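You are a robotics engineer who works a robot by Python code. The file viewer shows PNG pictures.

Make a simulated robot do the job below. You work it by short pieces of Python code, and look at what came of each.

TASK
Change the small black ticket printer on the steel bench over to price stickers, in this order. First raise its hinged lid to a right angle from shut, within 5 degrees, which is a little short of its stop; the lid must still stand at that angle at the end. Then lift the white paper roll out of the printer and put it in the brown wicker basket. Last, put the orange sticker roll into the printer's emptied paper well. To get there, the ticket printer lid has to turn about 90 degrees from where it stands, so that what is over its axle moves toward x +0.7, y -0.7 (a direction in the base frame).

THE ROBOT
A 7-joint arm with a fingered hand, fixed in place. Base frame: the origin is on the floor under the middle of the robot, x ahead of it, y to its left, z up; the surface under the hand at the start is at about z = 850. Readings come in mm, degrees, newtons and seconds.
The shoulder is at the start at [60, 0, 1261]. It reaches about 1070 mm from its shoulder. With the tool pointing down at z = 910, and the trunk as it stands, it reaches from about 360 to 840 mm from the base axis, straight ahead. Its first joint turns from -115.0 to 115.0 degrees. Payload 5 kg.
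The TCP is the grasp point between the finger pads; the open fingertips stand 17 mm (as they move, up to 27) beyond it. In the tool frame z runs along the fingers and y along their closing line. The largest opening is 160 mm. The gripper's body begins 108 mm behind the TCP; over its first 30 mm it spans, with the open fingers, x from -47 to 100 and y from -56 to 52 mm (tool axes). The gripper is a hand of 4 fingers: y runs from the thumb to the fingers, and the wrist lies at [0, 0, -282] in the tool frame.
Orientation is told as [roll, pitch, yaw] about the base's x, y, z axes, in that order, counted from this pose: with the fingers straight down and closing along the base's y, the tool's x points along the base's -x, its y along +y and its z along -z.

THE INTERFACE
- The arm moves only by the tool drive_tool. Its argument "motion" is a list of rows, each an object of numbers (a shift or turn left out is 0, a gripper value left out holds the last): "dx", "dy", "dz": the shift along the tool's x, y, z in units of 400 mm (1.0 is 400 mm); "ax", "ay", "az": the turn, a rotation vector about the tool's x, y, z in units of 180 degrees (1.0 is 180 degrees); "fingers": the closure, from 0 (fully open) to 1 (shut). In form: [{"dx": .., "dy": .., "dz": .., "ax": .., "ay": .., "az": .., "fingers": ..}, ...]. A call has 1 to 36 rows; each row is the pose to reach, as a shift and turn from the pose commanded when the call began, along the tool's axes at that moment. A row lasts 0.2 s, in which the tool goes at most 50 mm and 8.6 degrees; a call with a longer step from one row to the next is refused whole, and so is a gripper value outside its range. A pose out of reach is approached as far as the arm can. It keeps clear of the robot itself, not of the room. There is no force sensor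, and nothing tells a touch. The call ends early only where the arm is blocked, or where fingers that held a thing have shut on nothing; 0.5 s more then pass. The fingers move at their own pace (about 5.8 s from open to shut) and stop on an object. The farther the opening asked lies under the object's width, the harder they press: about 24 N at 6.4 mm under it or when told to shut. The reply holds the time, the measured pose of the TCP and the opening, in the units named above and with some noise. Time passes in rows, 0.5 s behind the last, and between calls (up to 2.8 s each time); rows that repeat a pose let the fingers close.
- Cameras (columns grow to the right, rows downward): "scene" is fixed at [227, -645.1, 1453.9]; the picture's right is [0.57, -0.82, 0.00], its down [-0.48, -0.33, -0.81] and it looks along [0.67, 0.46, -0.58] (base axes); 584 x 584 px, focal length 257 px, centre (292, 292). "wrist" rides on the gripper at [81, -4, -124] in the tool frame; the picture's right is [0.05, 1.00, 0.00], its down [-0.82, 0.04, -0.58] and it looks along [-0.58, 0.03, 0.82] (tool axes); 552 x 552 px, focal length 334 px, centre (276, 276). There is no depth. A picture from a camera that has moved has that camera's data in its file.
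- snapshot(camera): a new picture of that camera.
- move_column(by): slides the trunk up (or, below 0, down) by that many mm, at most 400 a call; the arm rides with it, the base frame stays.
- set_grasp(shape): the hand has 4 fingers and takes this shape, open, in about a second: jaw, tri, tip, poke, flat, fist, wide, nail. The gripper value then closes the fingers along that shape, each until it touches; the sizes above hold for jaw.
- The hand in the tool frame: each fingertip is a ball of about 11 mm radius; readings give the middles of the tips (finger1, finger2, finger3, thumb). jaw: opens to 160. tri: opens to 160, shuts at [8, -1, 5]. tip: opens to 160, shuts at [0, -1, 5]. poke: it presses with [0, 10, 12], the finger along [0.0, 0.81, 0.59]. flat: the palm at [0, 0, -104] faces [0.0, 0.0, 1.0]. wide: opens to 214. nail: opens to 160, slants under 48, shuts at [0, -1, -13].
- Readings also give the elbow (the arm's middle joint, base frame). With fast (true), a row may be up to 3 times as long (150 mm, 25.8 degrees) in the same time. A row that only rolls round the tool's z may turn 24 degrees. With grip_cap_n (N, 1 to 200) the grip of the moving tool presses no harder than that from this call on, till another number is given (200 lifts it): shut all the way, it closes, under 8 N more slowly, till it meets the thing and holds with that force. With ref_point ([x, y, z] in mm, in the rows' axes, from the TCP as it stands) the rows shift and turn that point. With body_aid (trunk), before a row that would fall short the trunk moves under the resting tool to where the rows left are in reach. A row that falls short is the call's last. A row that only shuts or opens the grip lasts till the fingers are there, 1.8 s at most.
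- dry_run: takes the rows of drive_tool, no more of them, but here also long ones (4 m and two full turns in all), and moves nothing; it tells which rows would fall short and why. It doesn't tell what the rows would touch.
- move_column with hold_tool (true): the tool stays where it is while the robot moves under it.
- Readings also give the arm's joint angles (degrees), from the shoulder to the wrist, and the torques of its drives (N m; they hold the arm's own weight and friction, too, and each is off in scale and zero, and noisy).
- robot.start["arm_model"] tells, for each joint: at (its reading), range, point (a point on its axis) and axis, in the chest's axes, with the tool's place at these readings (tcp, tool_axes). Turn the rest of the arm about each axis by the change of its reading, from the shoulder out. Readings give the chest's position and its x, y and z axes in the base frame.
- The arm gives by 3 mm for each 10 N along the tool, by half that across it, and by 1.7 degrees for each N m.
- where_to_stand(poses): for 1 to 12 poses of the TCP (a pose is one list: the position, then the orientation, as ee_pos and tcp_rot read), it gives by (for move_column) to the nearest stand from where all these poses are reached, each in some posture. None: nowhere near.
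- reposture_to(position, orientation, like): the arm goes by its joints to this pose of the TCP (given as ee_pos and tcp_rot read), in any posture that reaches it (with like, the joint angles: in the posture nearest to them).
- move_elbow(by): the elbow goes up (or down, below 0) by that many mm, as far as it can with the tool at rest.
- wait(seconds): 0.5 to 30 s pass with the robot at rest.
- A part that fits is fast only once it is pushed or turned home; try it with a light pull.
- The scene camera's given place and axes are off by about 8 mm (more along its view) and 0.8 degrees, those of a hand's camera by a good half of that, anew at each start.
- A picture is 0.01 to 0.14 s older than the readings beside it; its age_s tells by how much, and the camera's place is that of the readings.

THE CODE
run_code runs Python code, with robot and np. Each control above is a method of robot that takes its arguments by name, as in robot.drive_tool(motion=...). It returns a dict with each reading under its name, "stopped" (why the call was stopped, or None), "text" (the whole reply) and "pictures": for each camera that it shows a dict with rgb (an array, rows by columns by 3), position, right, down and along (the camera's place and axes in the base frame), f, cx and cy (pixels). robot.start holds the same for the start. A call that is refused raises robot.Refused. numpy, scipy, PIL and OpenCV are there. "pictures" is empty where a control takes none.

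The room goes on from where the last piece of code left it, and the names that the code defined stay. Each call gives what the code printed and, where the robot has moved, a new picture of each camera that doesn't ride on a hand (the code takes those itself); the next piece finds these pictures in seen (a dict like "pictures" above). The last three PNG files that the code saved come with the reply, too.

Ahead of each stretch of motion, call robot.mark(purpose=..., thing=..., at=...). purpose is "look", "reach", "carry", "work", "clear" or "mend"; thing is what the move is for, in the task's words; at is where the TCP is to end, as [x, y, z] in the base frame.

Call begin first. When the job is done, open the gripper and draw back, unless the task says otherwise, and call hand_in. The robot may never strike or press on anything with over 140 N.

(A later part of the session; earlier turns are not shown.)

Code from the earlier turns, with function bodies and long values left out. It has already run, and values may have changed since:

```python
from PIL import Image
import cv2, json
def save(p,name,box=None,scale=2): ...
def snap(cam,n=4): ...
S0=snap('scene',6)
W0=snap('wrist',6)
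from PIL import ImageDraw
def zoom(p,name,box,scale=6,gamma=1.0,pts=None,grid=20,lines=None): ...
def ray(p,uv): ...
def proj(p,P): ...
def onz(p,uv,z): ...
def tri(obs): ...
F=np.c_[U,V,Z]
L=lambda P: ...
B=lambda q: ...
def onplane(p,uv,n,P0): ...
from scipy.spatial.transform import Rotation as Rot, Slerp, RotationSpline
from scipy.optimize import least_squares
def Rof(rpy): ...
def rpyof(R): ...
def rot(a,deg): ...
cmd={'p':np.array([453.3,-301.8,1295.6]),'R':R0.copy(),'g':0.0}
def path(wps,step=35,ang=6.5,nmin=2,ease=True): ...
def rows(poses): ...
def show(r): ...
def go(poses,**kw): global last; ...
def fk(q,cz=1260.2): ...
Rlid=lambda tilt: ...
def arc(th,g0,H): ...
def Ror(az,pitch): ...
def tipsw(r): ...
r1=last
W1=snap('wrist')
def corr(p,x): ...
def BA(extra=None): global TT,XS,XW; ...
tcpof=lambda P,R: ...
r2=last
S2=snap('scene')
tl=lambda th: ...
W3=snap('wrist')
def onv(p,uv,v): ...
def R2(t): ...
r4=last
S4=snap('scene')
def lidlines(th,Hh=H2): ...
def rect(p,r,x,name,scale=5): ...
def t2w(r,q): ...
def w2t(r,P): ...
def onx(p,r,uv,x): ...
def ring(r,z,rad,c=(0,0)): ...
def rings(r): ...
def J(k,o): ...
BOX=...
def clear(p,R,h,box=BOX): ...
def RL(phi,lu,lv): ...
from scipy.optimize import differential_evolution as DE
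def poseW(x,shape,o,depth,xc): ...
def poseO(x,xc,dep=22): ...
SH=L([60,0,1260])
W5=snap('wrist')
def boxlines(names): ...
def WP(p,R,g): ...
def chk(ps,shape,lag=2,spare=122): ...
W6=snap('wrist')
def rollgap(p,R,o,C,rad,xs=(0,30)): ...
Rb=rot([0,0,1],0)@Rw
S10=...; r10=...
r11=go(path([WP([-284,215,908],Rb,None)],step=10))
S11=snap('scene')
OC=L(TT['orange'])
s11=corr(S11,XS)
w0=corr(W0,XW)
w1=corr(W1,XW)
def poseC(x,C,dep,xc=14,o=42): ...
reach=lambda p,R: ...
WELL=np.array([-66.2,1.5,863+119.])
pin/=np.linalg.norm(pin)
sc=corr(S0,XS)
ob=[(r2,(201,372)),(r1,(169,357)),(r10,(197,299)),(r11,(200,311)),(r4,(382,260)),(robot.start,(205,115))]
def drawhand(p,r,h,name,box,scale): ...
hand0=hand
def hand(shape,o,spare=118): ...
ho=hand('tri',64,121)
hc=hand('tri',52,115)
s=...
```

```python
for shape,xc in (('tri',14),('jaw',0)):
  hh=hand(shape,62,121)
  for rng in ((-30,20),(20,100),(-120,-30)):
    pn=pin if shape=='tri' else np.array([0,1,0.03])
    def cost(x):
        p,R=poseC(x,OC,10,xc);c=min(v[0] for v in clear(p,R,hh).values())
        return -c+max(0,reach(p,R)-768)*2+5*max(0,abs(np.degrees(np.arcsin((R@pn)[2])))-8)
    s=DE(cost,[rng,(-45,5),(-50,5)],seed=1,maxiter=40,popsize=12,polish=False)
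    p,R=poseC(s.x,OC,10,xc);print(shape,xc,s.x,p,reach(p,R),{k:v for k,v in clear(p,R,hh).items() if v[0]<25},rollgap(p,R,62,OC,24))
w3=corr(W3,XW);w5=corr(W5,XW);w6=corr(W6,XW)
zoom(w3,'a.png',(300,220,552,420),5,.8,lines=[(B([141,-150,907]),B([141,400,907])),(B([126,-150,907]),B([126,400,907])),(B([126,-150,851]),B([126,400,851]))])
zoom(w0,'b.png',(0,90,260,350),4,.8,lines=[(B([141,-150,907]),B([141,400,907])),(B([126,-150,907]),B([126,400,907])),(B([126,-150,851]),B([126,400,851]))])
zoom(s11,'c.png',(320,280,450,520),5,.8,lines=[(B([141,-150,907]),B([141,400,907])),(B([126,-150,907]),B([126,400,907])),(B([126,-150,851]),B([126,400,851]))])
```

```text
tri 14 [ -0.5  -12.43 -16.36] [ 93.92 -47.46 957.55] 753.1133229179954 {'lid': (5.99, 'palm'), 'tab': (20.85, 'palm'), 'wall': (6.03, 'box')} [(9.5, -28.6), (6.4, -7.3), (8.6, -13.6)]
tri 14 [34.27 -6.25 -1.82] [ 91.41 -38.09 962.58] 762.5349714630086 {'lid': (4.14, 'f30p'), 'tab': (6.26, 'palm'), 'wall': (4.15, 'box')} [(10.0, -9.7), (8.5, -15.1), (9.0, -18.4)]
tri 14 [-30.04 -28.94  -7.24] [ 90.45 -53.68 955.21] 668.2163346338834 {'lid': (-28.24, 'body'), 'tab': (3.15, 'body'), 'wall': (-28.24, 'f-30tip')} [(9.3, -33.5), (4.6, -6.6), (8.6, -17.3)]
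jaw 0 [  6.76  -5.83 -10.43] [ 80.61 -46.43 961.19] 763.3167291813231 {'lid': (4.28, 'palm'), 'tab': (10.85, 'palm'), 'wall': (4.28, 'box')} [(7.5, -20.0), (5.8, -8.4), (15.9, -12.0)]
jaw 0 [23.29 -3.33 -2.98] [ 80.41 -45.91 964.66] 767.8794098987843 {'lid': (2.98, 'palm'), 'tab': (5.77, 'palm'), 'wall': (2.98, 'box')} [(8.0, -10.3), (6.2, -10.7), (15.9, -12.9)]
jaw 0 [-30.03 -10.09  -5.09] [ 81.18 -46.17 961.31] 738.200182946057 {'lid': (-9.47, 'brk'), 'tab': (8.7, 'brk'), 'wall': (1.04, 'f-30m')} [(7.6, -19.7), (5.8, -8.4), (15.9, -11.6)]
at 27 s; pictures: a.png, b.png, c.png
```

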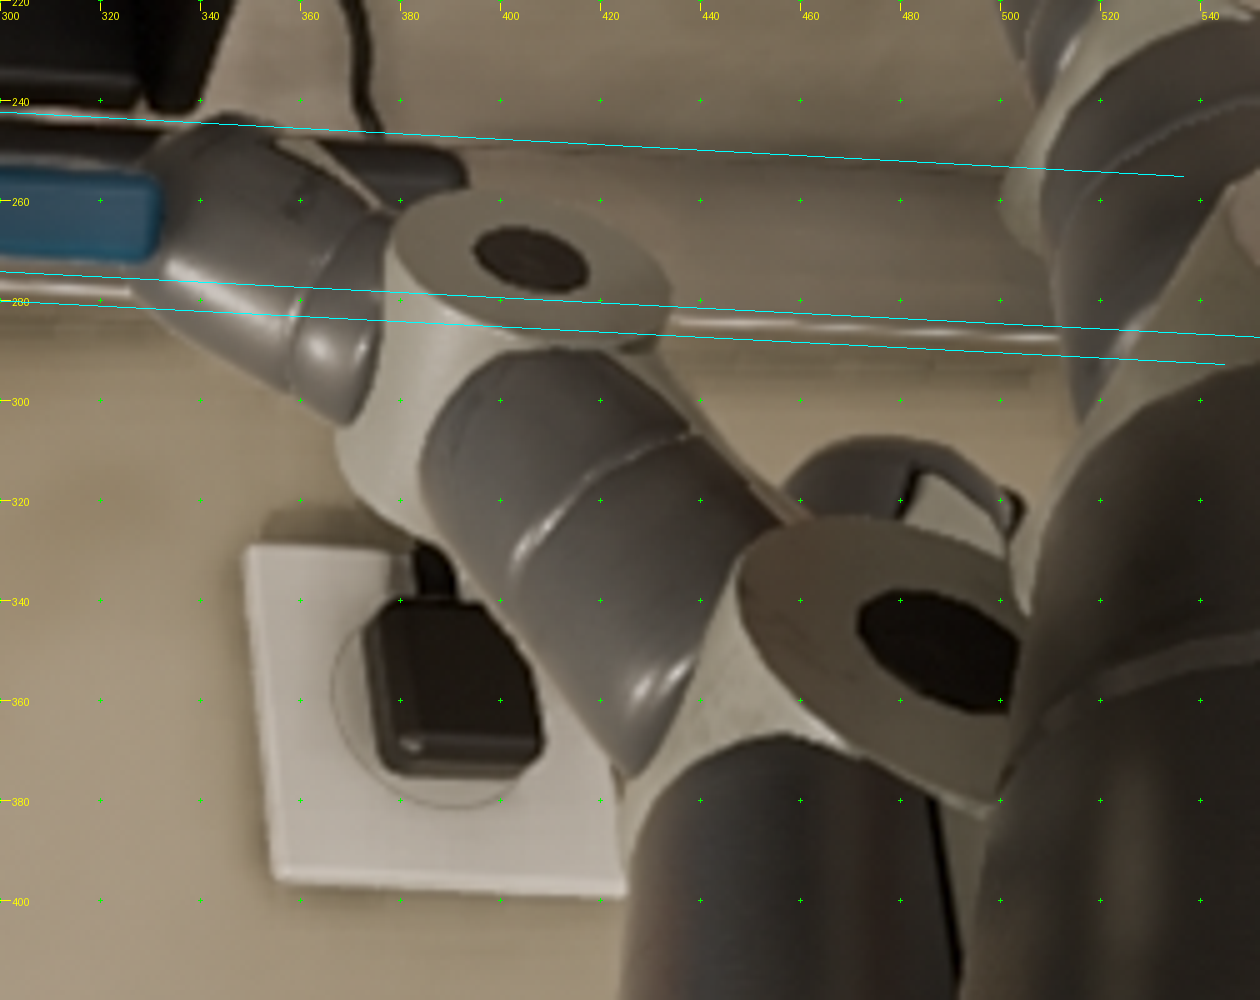

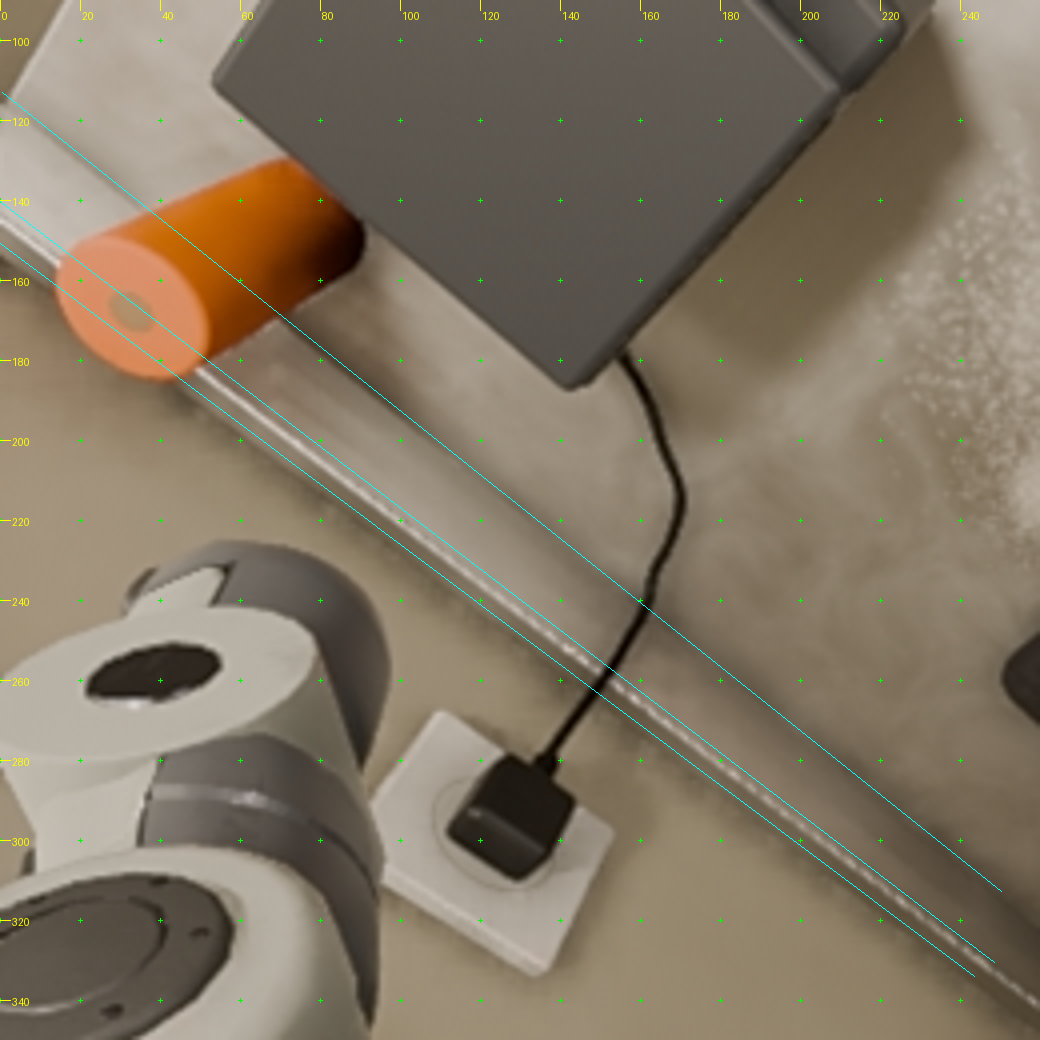

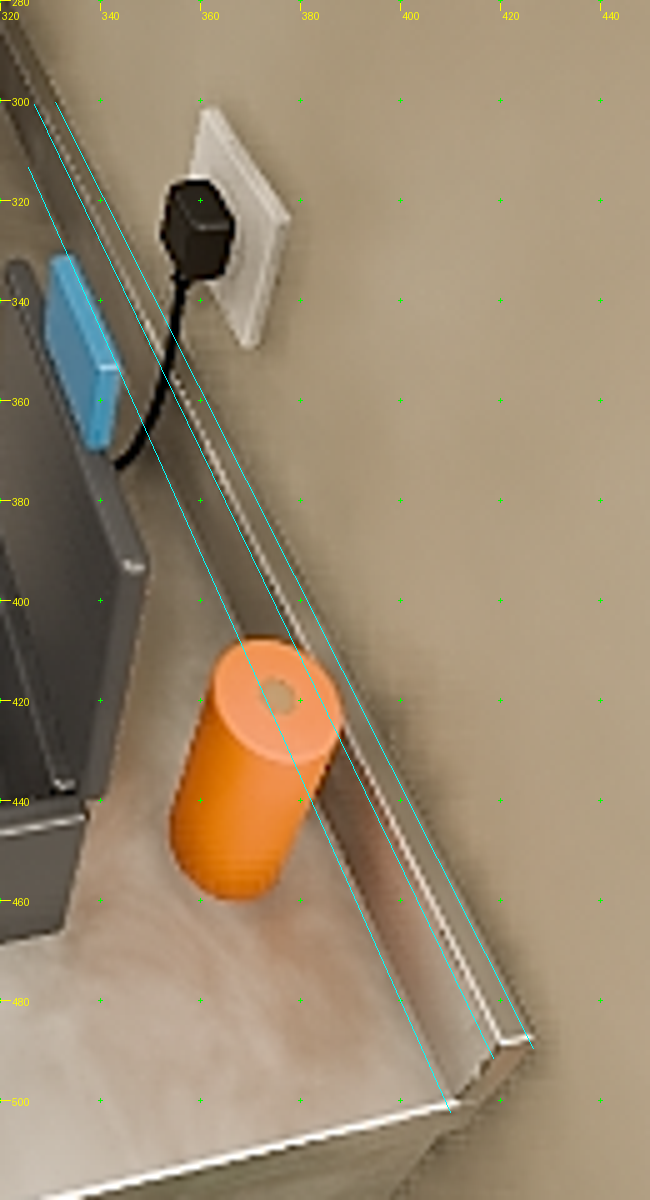

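```python
BOX['wall']=([142,-600,0],[300,900,2500]);BOX['plug']=([100,130,975],[142,172,1040]);BOX['cord']=([0,95,850],[142,170,930])
pO,RO=poseC([3.5,-11.3,-14.5],OC,14);print(pO,clear(pO,RO,ho),rollgap(pO,RO,64,OC,24))
preO=pO+[-4,-12,48]
pb=L(cmd['p'])
inp=path([WP(pb+[2,-2,50],Rb,0.58),WP([-190,130,1090],RL(22,-9,-11),None),WP([-50,-25,1178],RL(9,-14,-13),None),WP([40,-75,1172],RL(3.5,-15,-14),None),WP([78,-80,1100],RL(3.5,-13,-14.5),None),WP(preO,RO,None)],step=30,ang=5)
def chk2(ps,h,box=BOX):
    for (p,R,_) in ps:
        c=clear(L(p),F.T@R,h,box);ks=sorted(c,key=lambda k:c[k][0])[:2];print(L(p),round(reach(L(p),F.T@R)),[(k,c[k]) for k in ks])
chk2(inp,hand('tri',68,123));print(len(inp),robot.dry_run(motion=rows(inp+[WP(pO,RO,None)]))['text'])
def withroll(h,p,R,C):
    P,Rr,N=h;ex=[R.T@(C+[21*np.cos(a),21*np.sin(a),-z]-p) for z in np.linspace(3,117,10) for a in np.linspace(0,2*np.pi,12,endpoint=False)]
    return np.r_[P,ex],np.r_[Rr,[3]*len(ex)],np.r_[N,['roll']*len(ex)]
hr=withroll(hand('tri',40,105),pO,RO,OC)
RP=rot([0,0,1],-4)@RO;pP,_=poseC(RP,WELL+[-2,1.5,0],14);print(pP,clear(pP,RP,hand('tri',55,118)))
sv=dict(cmd);cmd.update(p=B(pO),R=F@RO)
outw=[WP(pO+[-3,-14,60],RO,None),WP([70,-105,1115],RL(3.5,-16,-15),None),WP([10,-126,1136],RL(3,-14,-15),None),WP([-62,-100,1128],RP,None),WP([-62,-12,1102],RP,None),WP(pP+[-3,0,85],RP,None),WP(pP+[-1,0,25],RP,None)]
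outp=path(outw,step=26,ang=5)
cmd.update(sv);chk2(outp,hr);print(len(outp))
print(robot.dry_run(motion=rows(inp[::2]+[WP(pO,RO,None)]+outp[::2]+[WP(pP,RP,None)]))['text'])
```

```text
[ 93.92 -46.28 954.96] {'wallN': (66.78, 'f30tip'), 'wallF': (73.71, 'f30m'), 'wallFront': (139.72, 'cam'), 'wallRear': (49.12, 'f30d'), 'housing': (146.61, 'cam'), 'lid': (5.6, 'cam'), 'tab': (19.2, 'palm'), 'wall': (4.59, 'box'), 'splash': (25.54, 'td'), 'plug': (49.78, 'f-30tip'), 'cord': (63.58, 'f-30tip')} [(10.7, -29.5), (7.8, -11.5), (9.7, -17.8)]
[-283.9   214.9   918.33] 406 [('housing', (101.61, 'tp')), ('wallF', (130.75, 'tp'))]
[-283.14  214.14  939.69] 404 [('housing', (105.91, 'tp')), ('wallF', (134.22, 'tp'))]
[-280.9   211.98  966.71] 402 [('housing', (114.91, 'tp')), ('wallF', (141.5, 'tp'))]
[-272.86  205.    991.79] 404 [('housing', (114.63, 'td')), ('wallF', (140.99, 'td'))]
[-259.18  193.19 1015.78] 413 [('housing', (106.64, 'td')), ('wallF', (131.43, 'td'))]
[-241.76  177.99 1038.31] 426 [('housing', (101.2, 'td')), ('wallF', (122.71, 'td'))]
[-222.54  160.82 1059.  ] 442 [('housing', (101.62, 'td')), ('wallF', (118.14, 'td'))]
[-203.42  143.1  1077.5 ] 459 [('housing', (108.75, 'td')), ('wallF', (119.54, 'td'))]
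[-186.23  126.16 1093.53] 475 [('housing', (120.5, 'td')), ('wallF', (126.27, 'td'))]
[-169.45  108.33 1109.26] 492 [('housing', (135.22, 'td')), ('lid', (137.1, 'td'))]
[-152.05   88.9  1125.09] 510 [('lid', (121.58, 'td')), ('tab', (125.63, 'td'))]
[-134.11   68.33 1140.21] 530 [('lid', (107.54, 'td')), ('tab', (107.72, 'td'))]
[-115.68   47.04 1153.82] 551 [('tab', (90.53, 'td')), ('lid', (95.27, 'td'))]
[ -96.84   25.49 1165.12] 573 [('tab', (73.53, 'td')), ('lid', (84.72, 'td'))]
[ -77.66    4.12 1173.3 ] 594 [('tab', (59.37, 'td')), ('lid', (75.37, 'td'))]
[ -58.2   -16.62 1177.57] 615 [('tab', (53.52, 'td')), ('lid', (66.34, 'td'))]
[ -36.72  -36.31 1177.82] 638 [('tab', (44.45, 'f0tip')), ('lid', (58.26, 'td'))]
[  -8.5   -53.9  1176.72] 667 [('tab', (26.68, 'f0tip')), ('lid', (58.64, 'td'))]
[  20.12  -67.58 1174.65] 696 [('tab', (17.49, 'f30tip')), ('lid', (57.24, 'f30tip'))]
[  41.74  -75.53 1171.49] 717 [('tab', (14.11, 'f30tip')), ('lid', (54.1, 'f30tip'))]
[  58.66  -80.25 1152.52] 733 [('tab', (12.18, 'f30tip')), ('lid', (38.77, 'f30tip'))]
[  72.55  -81.97 1120.13] 744 [('tab', (15.08, 'f30m')), ('lid', (23.48, 'f30tip'))]
[  79.9   -78.11 1090.39] 749 [('tab', (14.11, 'f30p')), ('wall', (22.29, 'box'))]
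[  84.85  -72.57 1062.38] 751 [('wall', (16.13, 'box')), ('tab', (17.03, 'f30p'))]
[  88.46  -66.29 1033.54] 753 [('wall', (11.3, 'box')), ('lid', (19.53, 'f30p'))]
[  89.76  -61.07 1012.86] 754 [('wall', (9.15, 'box')), ('lid', (15.95, 'palm'))]
[  89.92  -58.28 1002.96] 754 [('wall', (8.59, 'box')), ('lid', (10.3, 'palm'))]
27 every row is in reach
fingertips at the last pose, as now bent (base frame): [[538.0, -592.0, 950.0], [560.0, -612.0, 957.0], [622.0, -583.0, 980.0], [522.0, -657.0, 945.0]]
[-55.53   2.88 966.65] {'wallN': (6.83, 'td'), 'wallF': (10.42, 'f30tip'), 'wallFront': (30.12, 'f30tip'), 'wallRear': (34.15, 'td'), 'housing': (41.81, 'f30tip'), 'lid': (10.74, 'box'), 'tab': (14.83, 'box'), 'wall': (156.24, 'box'), 'splash': (170.37, 'f-30tip'), 'plug': (119.97, 'f-30tip'), 'cord': (73.62, 'f-30tip')}
[ 93.86 -47.71 963.11] 756 [('wall', (4.65, 'box')), ('lid', (6.28, 'palm'))]
[ 93.34 -51.21 980.23] 755 [('wall', (5.17, 'box')), ('lid', (8.29, 'palm'))]
[  91.84  -57.2  1004.18] 756 [('wall', (6.67, 'box')), ('lid', (12.57, 'palm'))]
[  89.79  -64.35 1027.99] 754 [('wall', (10.08, 'box')), ('lid', (19.99, 'f30p'))]
[  87.37  -73.48 1053.67] 751 [('wall', (15.02, 'box')), ('tab', (21.33, 'f30p'))]
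[  83.78  -83.94 1078.79] 748 [('wall', (21.12, 'box')), ('tab', (21.9, 'f30p'))]
[  78.16  -94.85 1100.36] 744 [('lid', (24.29, 'f30d')), ('tab', (27.66, 'f30p'))]
[  69.64 -105.35 1115.39] 737 [('lid', (21.21, 'f30tip')), ('tab', (36.13, 'f30m'))]
[  51.2  -115.79 1126.24] 729 [('lid', (18.48, 'f30tip')), ('tab', (44.13, 'f30m'))]
[  25.43 -123.95 1134.16] 713 [('lid', (27.84, 'f30tip')), ('tab', (31.54, 'f-30tip'))]
[   2.91 -125.66 1135.86] 696 [('tab', (17.67, 'f-30tip')), ('lid', (35.27, 'roll'))]
[ -22.51 -120.32 1134.06] 673 [('tab', (11.6, 'f-30tip')), ('lid', (34.82, 'f0tip'))]
[ -47.72 -110.06 1130.87] 647 [('tab', (17.9, 'f-30tip')), ('lid', (44.16, 'f0tip'))]
[ -64.7   -96.51 1127.14] 628 [('tab', (28.92, 'f-30tip')), ('lid', (54.77, 'f-30tip'))]
[ -69.97  -72.81 1122.41] 614 [('tab', (32.59, 'f-30tip')), ('lid', (53.78, 'f-30tip'))]
[ -67.85  -43.55 1115.9 ] 605 [('tab', (39.35, 'f-30d')), ('lid', (47.35, 'f-30tip'))]
[ -63.44  -19.05 1107.15] 601 [('lid', (39.76, 'f-30tip')), ('tab', (45.42, 'f-30m'))]
[ -60.98   -6.82 1093.41] 598 [('lid', (34.81, 'f-30tip')), ('tab', (44.82, 'f-30m'))]
[ -59.22    0.96 1067.69] 594 [('lid', (29.31, 'f-30d')), ('wallFront', (31.03, 'roll'))]
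[ -58.24    3.16 1042.08] 592 [('lid', (25.18, 'f-30m')), ('wallFront', (28.74, 'roll'))]
[ -57.53    3.5  1017.48] 591 [('tab', (18.04, 'box')), ('lid', (24.57, 'f-30m'))]
[-56.91   3.22 999.98] 591 [('tab', (16.11, 'box')), ('lid', (23.89, 'f-30m'))]
[-56.53   2.88 991.65] 591 [('tab', (15.81, 'box')), ('lid', (22.56, 'box'))]
23
every row is in reach
fingertips at the last pose, as now bent (base frame): [[470.0, -452.0, 962.0], [490.0, -473.0, 969.0], [554.0, -448.0, 992.0], [449.0, -515.0, 957.0]]
at 27 s; pictures: scene
```

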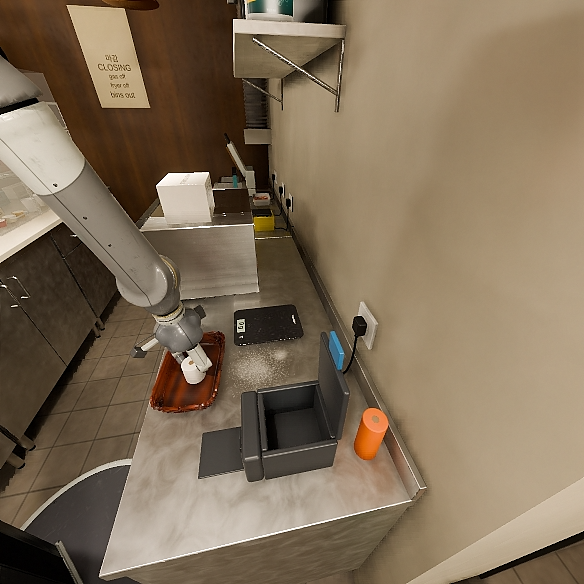

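```python
robot.mark(purpose='clear',thing='white paper roll',at=[float(x) for x in B(pb+[2,-2,50])])
r=go([(cmd['p'],cmd['R'],0.59)])
assert r['opening']>52
robot.mark(purpose='reach',thing='orange sticker roll',at=[float(x) for x in B(pO)])
inp=path([WP(pb+[2,-2,50],Rb,None),WP([-190,130,1090],RL(22,-9,-11),None),WP([-50,-32,1180],RL(9,-14,-13),None),WP([42,-84,1176],RL(3.5,-15,-14),None),WP([80,-88,1105],RL(3.5,-13.5,-14.5),None),WP(preO,RO,None)],step=30,ang=5)
r12=go(inp);S12=snap('scene');W12=snap('wrist')
zoom(corr(W12,XW),'w.png',(0,0,552,552),2,0.7,pts=tipsw(r12)+[TT['orange']],grid=40,lines=[(B([141,-150,907]),B([141,400,907])),(B([126,-150,851]),B([126,400,851]))]); zoom(corr(S12,XS),'s.png',(260,260,480,500),5,0.7,pts=tipsw(r12),lines=lidlines(90))
```

```text
stopped None t 28.5 L [-284.18  214.72  907.8 ] rot [5.2, -8.7, -11.6] open 65.3 
 err [-0.18 -0.28 -0.2 ] [0.09 0.15 0.3 ] 
 tips [[29.8, 43.1, 5.9], [0.1, 42.6, 6.9], [-29.8, 123.8, -14.5], [-0.2, -45.1, 3.7]] 
 q [36.8, 35.5, 7.7, 128.8, 16.2, 11.5, -130.8] tau [-0.55, -30.93, 0.09, -6.13, 0.16, -0.01, -0.19] chest [-0.4, 0.8, 1260.5]
stopped None t 34.5 L [  89.44  -60.3  1002.8 ] rot [13.8, -12.2, -42.8] open 65.4 
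 err [-0.48 -2.02 -0.16] [-0.18 -0.16 -0.07] 
 tips [[29.8, 43.1, 5.9], [-0.2, 42.7, 5.6], [-29.8, 123.8, -14.5], [-0.2, -45.1, 3.7]] 
 q [56.9, 67.2, -7.5, 43.9, 5.5, 75.1, -139.8] tau [-0.14, -52.68, -1.4, -10.96, 0.89, 0.08, -0.15] chest [0.5, 0.5, 1260.2]
at 35 s; pictures: scene, w.png, s.png
```

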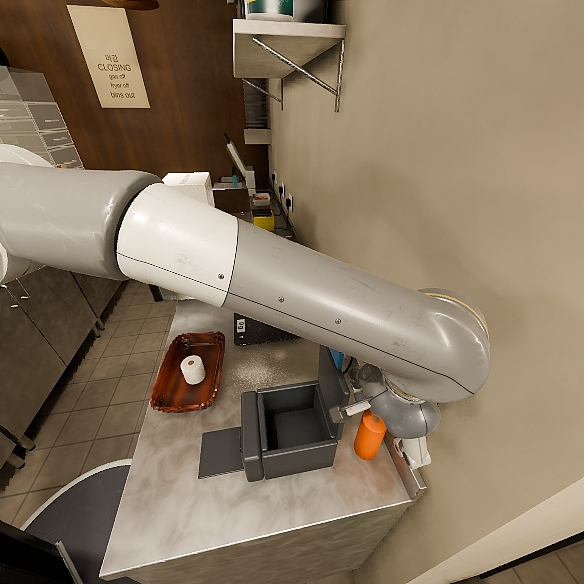

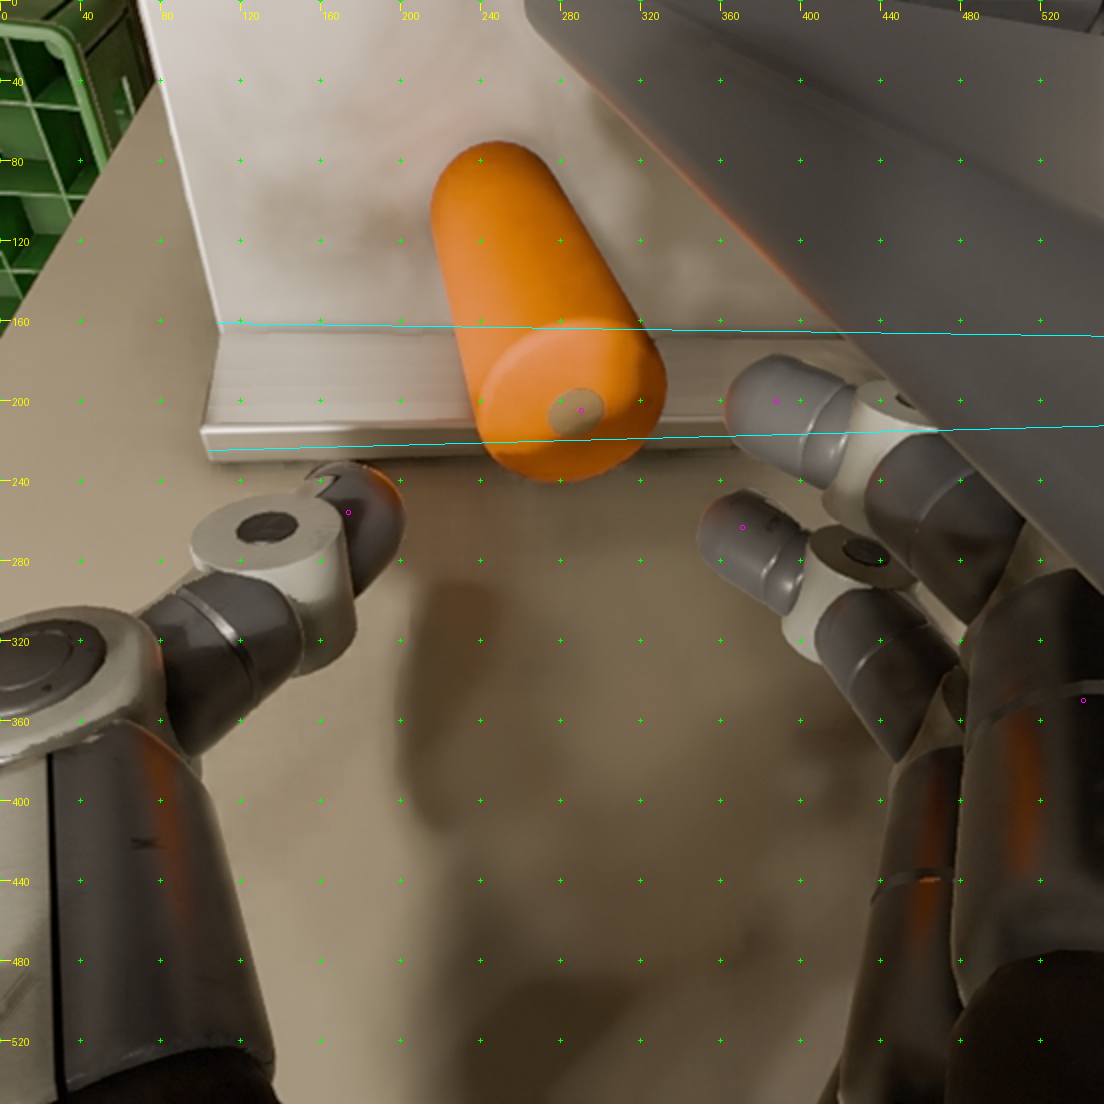

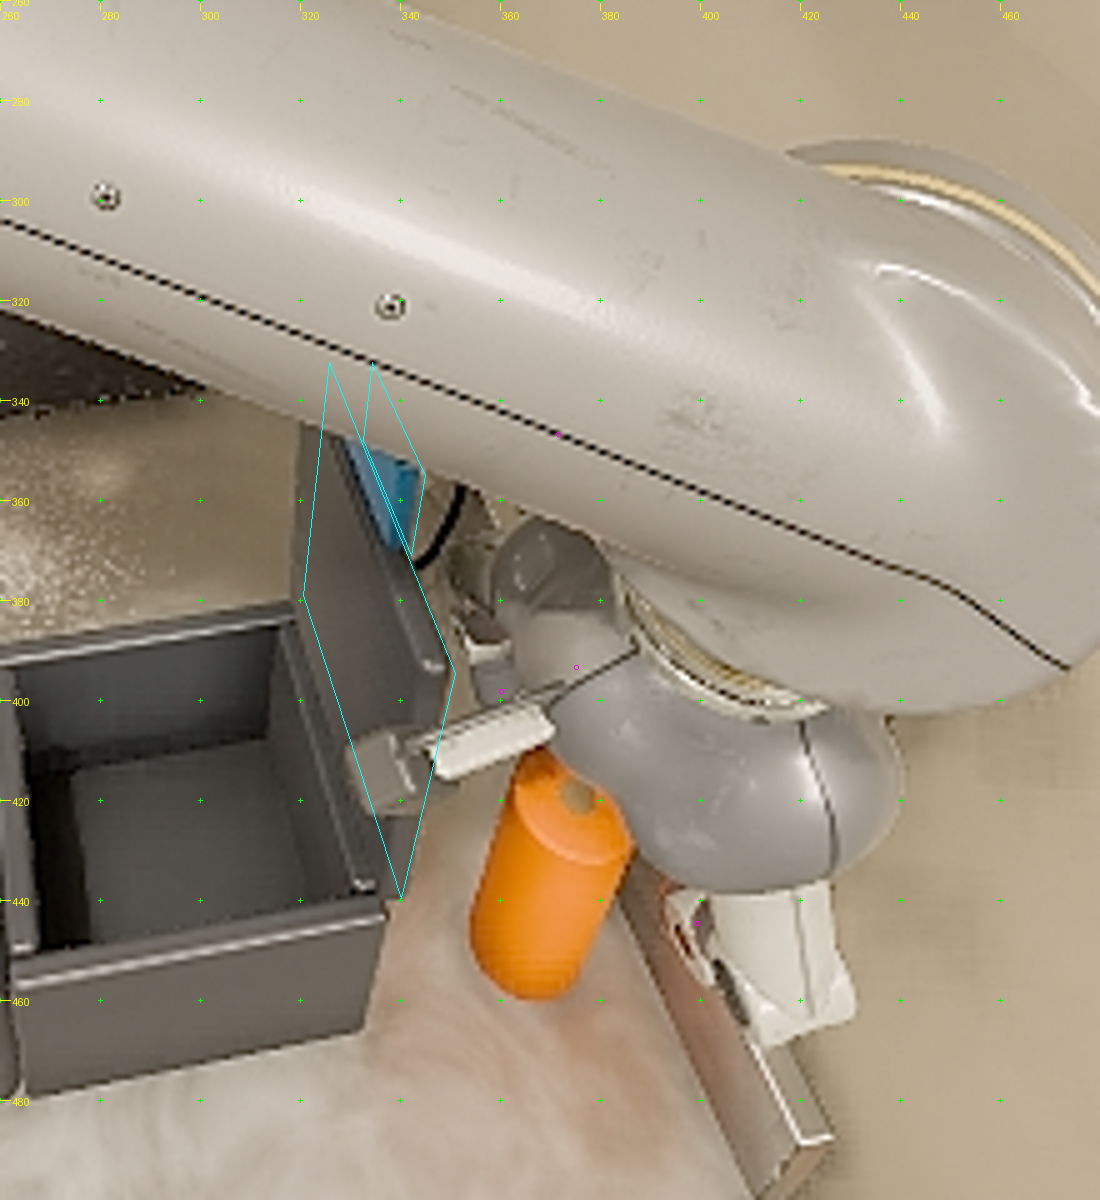

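```python
w12=corr(W12,XW);OC2=L(onz(w12,(288,206),970.3));print(OC2)
pO,RO=poseC([3.5,-11.0,-14.5],OC2,15);print(pO,{k:v for k,v in clear(pO,RO,ho).items() if v[0]<20})
robot.mark(purpose='reach',thing='orange sticker roll',at=[float(x) for x in B(pO)])
r=go(path([WP(pO+[-1,-3,22],RO,None),WP(pO,RO,0.62)],step=11,ang=2))
print([L(t)-OC2 for t in tipsw(r)])
W13=snap('wrist',2)
if np.linalg.norm(np.array(r['ee_pos'])-cmd['p'])<3.5:
    r=go([(cmd['p'],cmd['R'],0.79)],grip_cap_n=14);print([L(t)-OC2 for t in tipsw(r)])
r14=r;S14=snap('scene');W14=snap('wrist')
zoom(corr(W13,XW),'w0.png',(100,40,500,380),3,0.7,pts=[B(OC2)],grid=40)
zoom(corr(W14,XW),'w.png',(100,40,500,380),3,0.7,pts=tipsw(r14)+[B(OC2)],grid=40); zoom(corr(S14,XS),'s.png',(260,300,480,500),5,0.7,pts=tipsw(r14),lines=lidlines(90))
```

```text
[ 81.82 -48.38 970.3 ]
[ 94.51 -47.6  953.95] {'lid': (6.4, 'cam'), 'wall': (3.28, 'box')}
stopped None t 36.3 L [ 95.29 -47.31 954.  ] rot [14.0, -11.6, -42.8] open 61.8 
 err [0.78 0.3  0.05] [-0.    0.15 -0.06] 
 tips [[29.9, 41.2, 6.2], [0.0, 42.6, 7.1], [-29.8, 123.8, -14.5], [0.2, -43.7, 4.0]] 
 q [56.3, 72.4, -6.8, 40.9, 6.1, 72.6, -138.3] tau [-0.27, -53.04, -1.37, -10.84, 0.83, 0.08, -0.2] chest [0.3, 0.5, 1260.2]
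[array([-18.04,  41.48, -18.44]), array([ 11.28,  44.07, -12.95]), array([ 29.74, 118.32,  32.81]), array([ 17.61, -40.25, -30.5 ])]
stopped None t 37.7 L [ 95.29 -47.31 954.1 ] rot [13.9, -11.6, -42.8] open 36.1 
 err [0.78 0.3  0.15] [-0.1   0.14 -0.08] 
 tips [[30.3, 27.2, 5.9], [0.4, 28.0, 5.8], [-30.3, 111.0, -3.8], [-0.2, -29.8, 4.8]] 
 q [56.3, 72.4, -6.8, 41.0, 6.1, 72.6, -138.3] tau [-0.49, -52.2, -1.76, -11.13, 0.7, 0.28, -0.15] chest [0.4, 0.5, 1260.2]
[array([-17.33,  27.84, -21.5 ]), array([ 11.86,  29.6 , -15.21]), array([ 33.32, 108.66,  19.63]), array([ 17.  , -26.6 , -27.74])]
at 38 s; pictures: scene, w0.png, w.png, s.png
```

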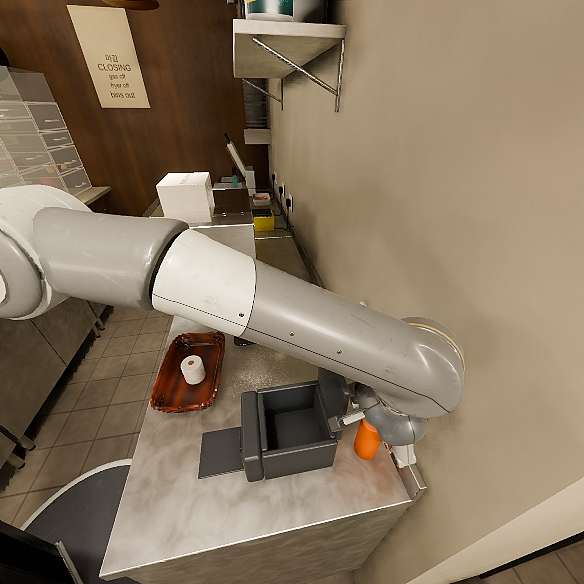

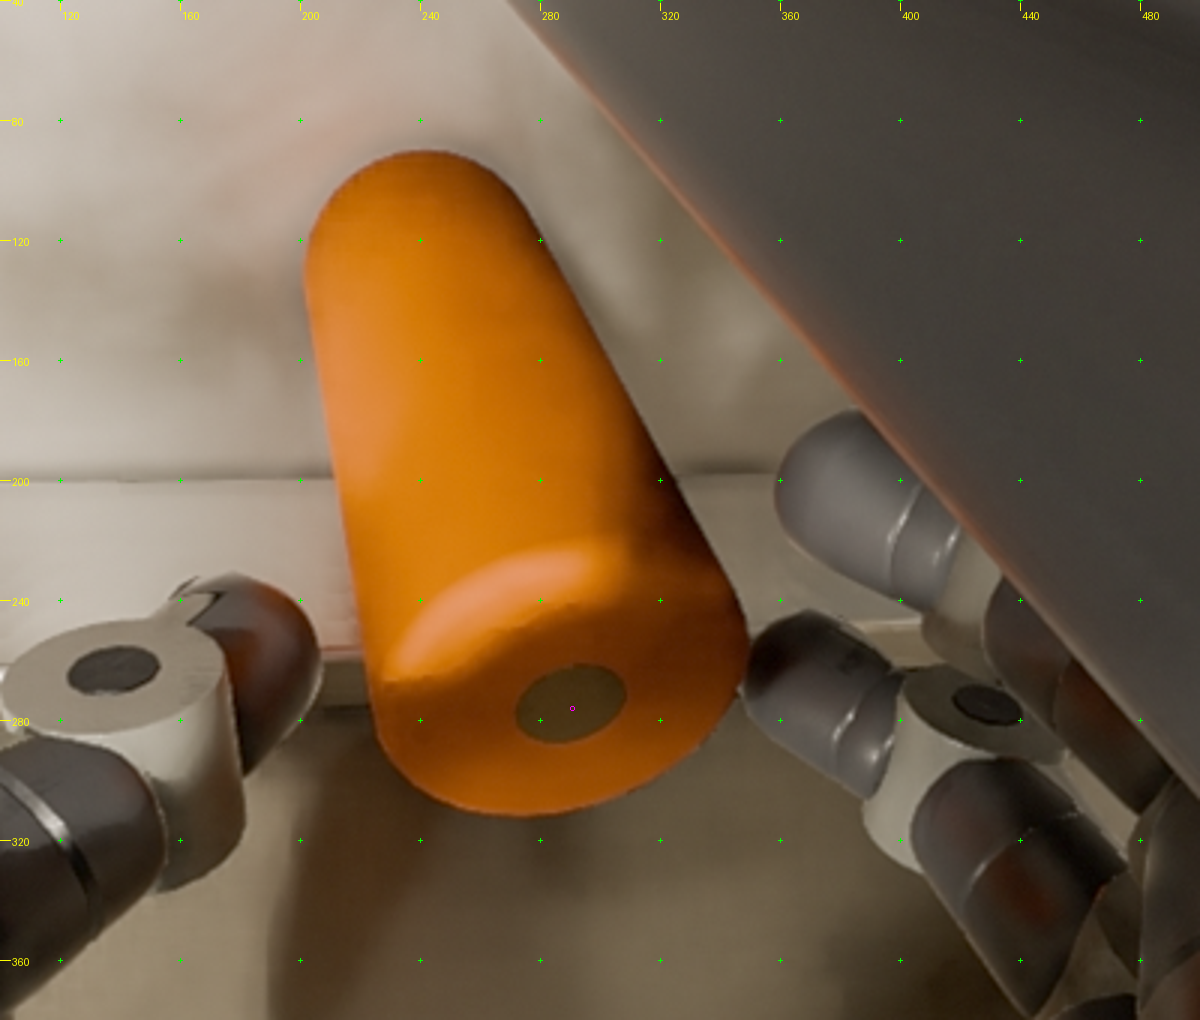

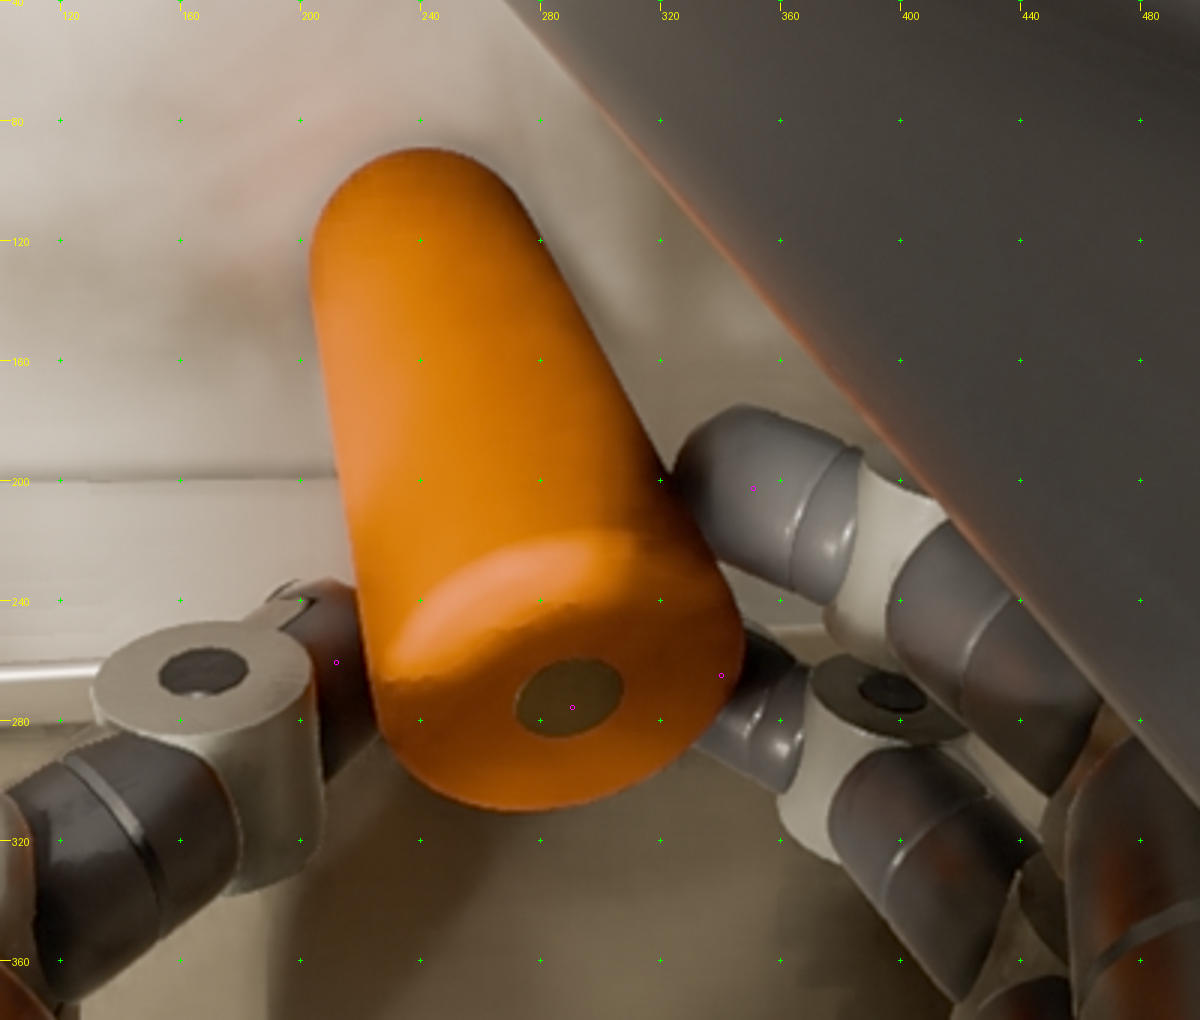

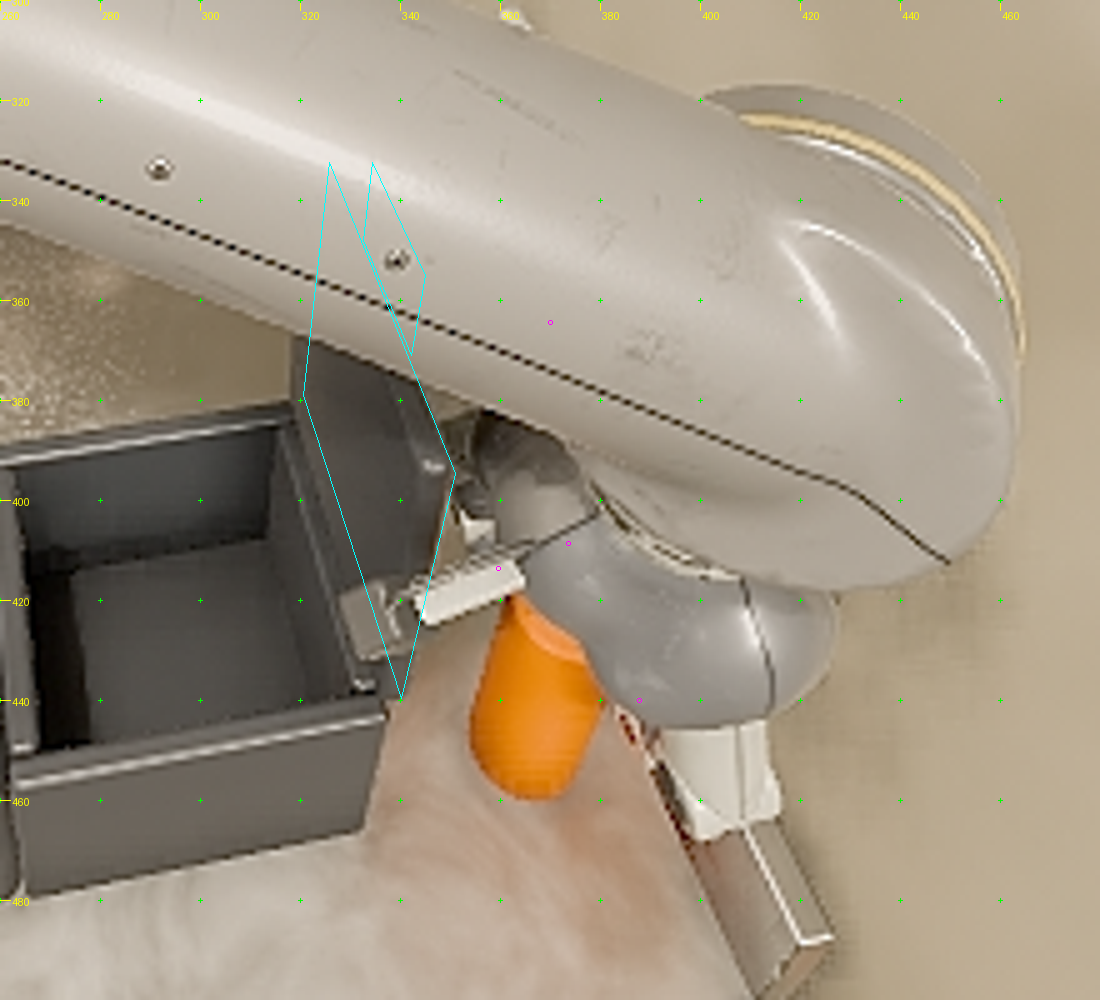

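```python
RP=rot([0,0,1],-4)@RO;pP,_=poseC(RP,WELL+[-2,1.5,0],15);pP[2]=pO[2]+11;print(pP)
hr=withroll(hand('tri',40,110),pO,RO,OC2)
outw=[WP(pO+[-3,-14,60],RO,None),WP([72,-108,1115],RL(3.5,-16,-15),None),WP([10,-133,1138],RL(3,-14,-15),None),WP([-64,-107,1130],RP,None),WP([-62,-12,1102],RP,None),WP(pP+[-3,0,85],RP,None),WP(pP+[-1,0,22],RP,None)]
outp=path(outw,step=26,ang=5)
m=[min(v[0] for v in clear(L(p),F.T@R,hr).values()) for p,R,_ in outp];print(m)
d=robot.dry_run(motion=rows(outp));print(d['text'])
assert 'every row' in d['text'] and min(m)>2
robot.mark(purpose='carry',thing='orange sticker roll',at=[float(x) for x in B(pP)])
r15=go(outp);S15=snap('scene');W15=snap('wrist')
def cyl(C,rad,z0,z1):
    out=[]
    for z in(z0,z1):
        P=[B([C[0]+rad*np.cos(a),C[1]+rad*np.sin(a),z]) for a in np.linspace(0,2*np.pi,37)];out+=list(zip(P[:-1],P[1:]))
    return out
Ct=w2t(r14,B(OC2));Cn=L(t2w(r15,Ct));print(Cn)
zoom(corr(W15,XW),'w.png',(100,40,500,380),3,0.7,pts=tipsw(r15),grid=40,lines=cyl(Cn,24,Cn[2],Cn[2]-119)); zoom(corr(S15,XS),'s.png',(220,300,420,500),5,0.7,pts=tipsw(r15),lines=lidlines(90))
```

```text
[-55.49   2.89 964.95]
[3.39, 3.99, 5.55, 9.21, 14.12, 20.3, 25.73, 23.29, 23.94, 32.32, 21.65, 17.69, 25.85, 35.15, 36.66, 43.03, 44.54, 39.42, 30.65, 25.77, 16.36, 15.36, 15.06]
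every row is in reach
fingertips at the last pose, as now bent (base frame): [[468.0, -452.0, 982.0], [489.0, -473.0, 988.0], [562.0, -436.0, 1023.0], [449.0, -514.0, 976.0]]
stopped None t 42.8 L [-57.83   2.18 987.3 ] rot [14.2, -11.7, -46.7] open 35.4 
 err [-1.34 -0.7   0.35] [0.2  0.04 0.08] 
 tips [[30.3, 27.2, 5.9], [-0.5, 27.2, 7.0], [-30.1, 98.7, 3.4], [-0.2, -29.8, 4.8]] 
 q [54.4, 43.3, -4.2, 93.6, 19.7, 44.7, -137.6] tau [-0.31, -42.08, -1.17, -9.4, 0.67, 0.15, -0.15] chest [0.2, 0.4, 1259.7]
[ -71.37    1.94 1003.47]
at 43 s; pictures: scene, w.png, s.png
```

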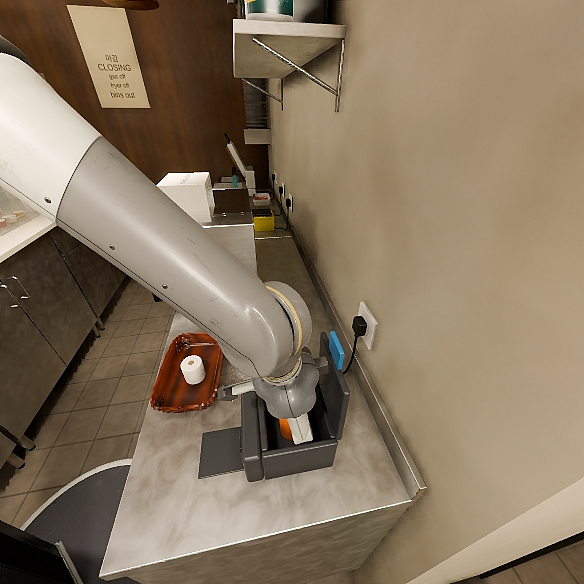

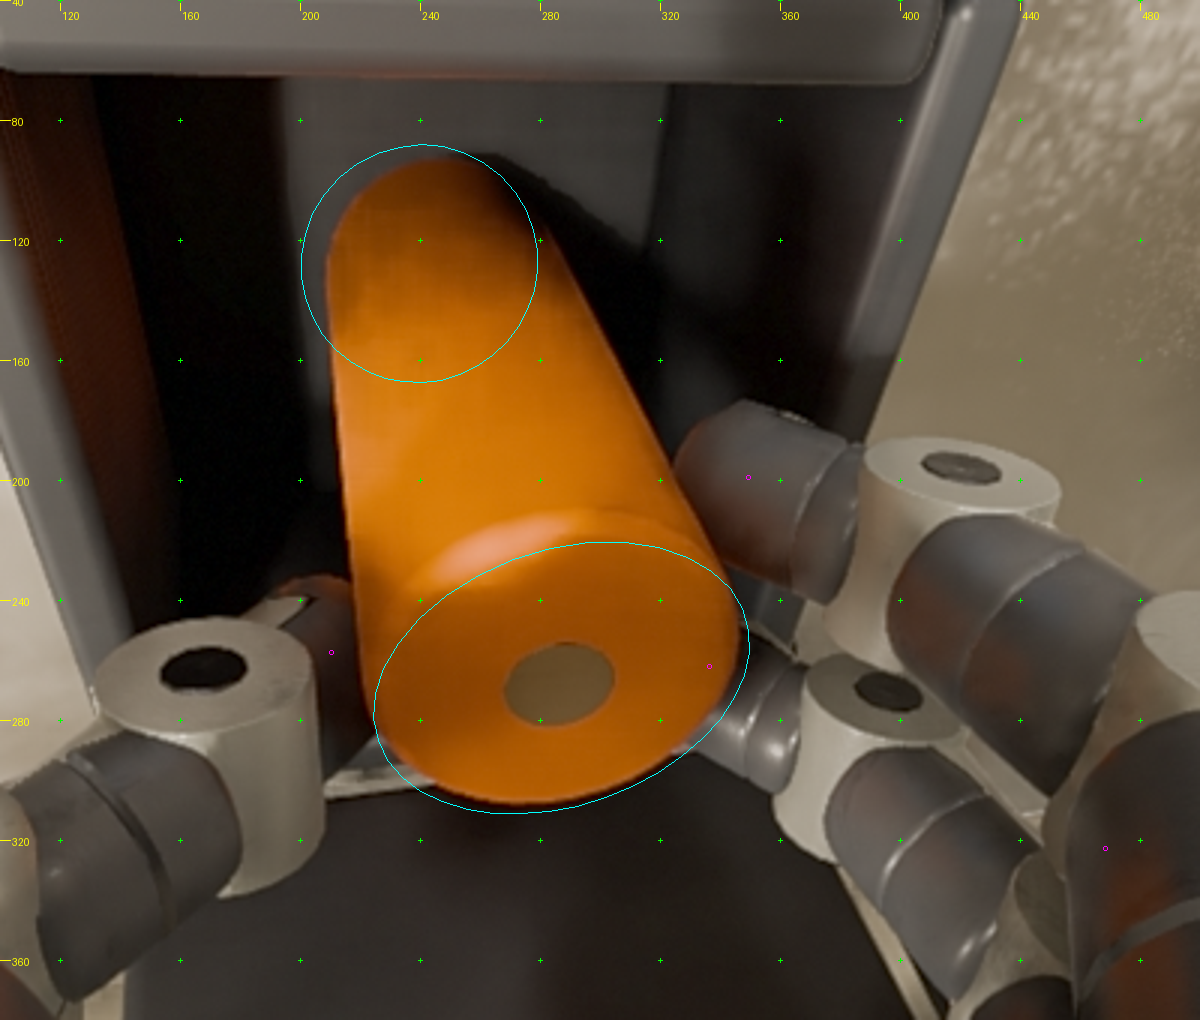

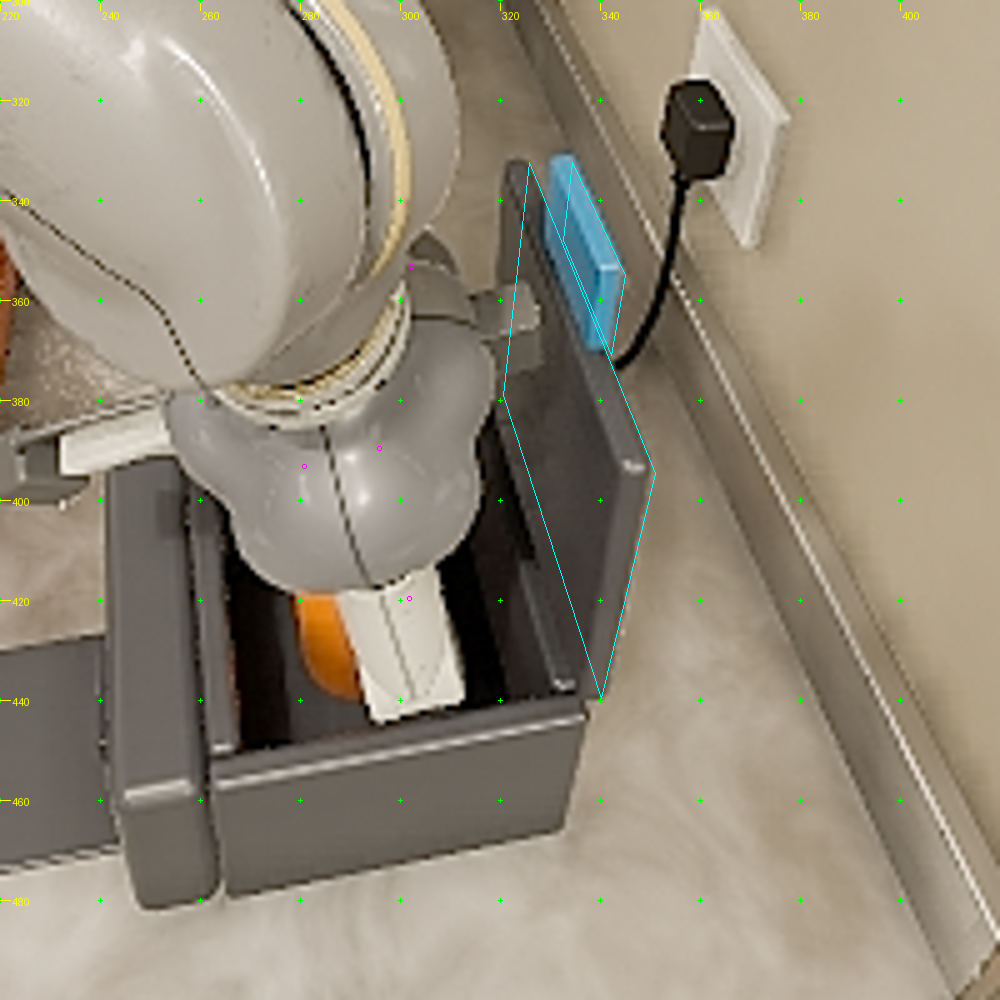

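```python
RP2=Rot.from_rotvec(np.radians([-2.8,1.2,0])).as_matrix()@RP
pP2=np.array([-55.5,3.5,963.]);print({k:v for k,v in clear(pP2,RP2,hand('tri',60,122)).items() if v[0]<20})
robot.mark(purpose='carry',thing='orange sticker roll',at=[float(x) for x in B(pP2)])
r16=go(path([WP(pP2,RP2,None)],step=8));S16=snap('scene');W16=snap('wrist')
w16=corr(W16,XW)
def core(p,uv0):
    a=p['rgb'];m=((a[...,0]-a[...,1])<0.3*a[...,0]).astype(np.uint8);n,lab,st,c=cv2.connectedComponentsWithStats(m);i=lab[uv0[1],uv0[0]];return c[i]+.5,st[i]
uv,st_=core(w16,(287,269));print(uv,st_);Cn=L(onz(w16,uv,981));print(Cn)
zoom(w16,'w.png',(100,40,500,380),3,0.7,pts=tipsw(r16),grid=40,lines=cyl(Cn,23.5,981,862)); zoom(corr(S16,XS),'s.png',(220,300,420,500),5,0.7,pts=tipsw(r16),lines=lidlines(90))
```

```text
{'wallN': (4.18, 'td'), 'wallF': (5.75, 'f30tip'), 'lid': (7.14, 'box'), 'tab': (10.66, 'box')}
stopped None t 44.1 L [-55.5    2.67 966.2 ] rot [11.0, -10.8, -46.0] open 35.4 
 err [ 0.   -0.83  3.2 ] [-0.11 -0.17  0.16] 
 tips [[30.3, 27.2, 5.9], [-0.5, 27.2, 7.0], [-30.0, 95.3, 4.4], [-0.2, -29.8, 4.8]] 
 q [51.5, 45.7, -6.0, 92.6, 18.2, 42.5, -134.2] tau [-0.22, -36.32, -2.41, -7.55, 0.11, 0.1, -0.14] chest [0.2, 0.8, 1259.8]
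[283.  279.4] [   25    21   527   531 73598]
[-63.86   2.6  981.  ]
at 44 s; pictures: scene, w.png, s.png
```

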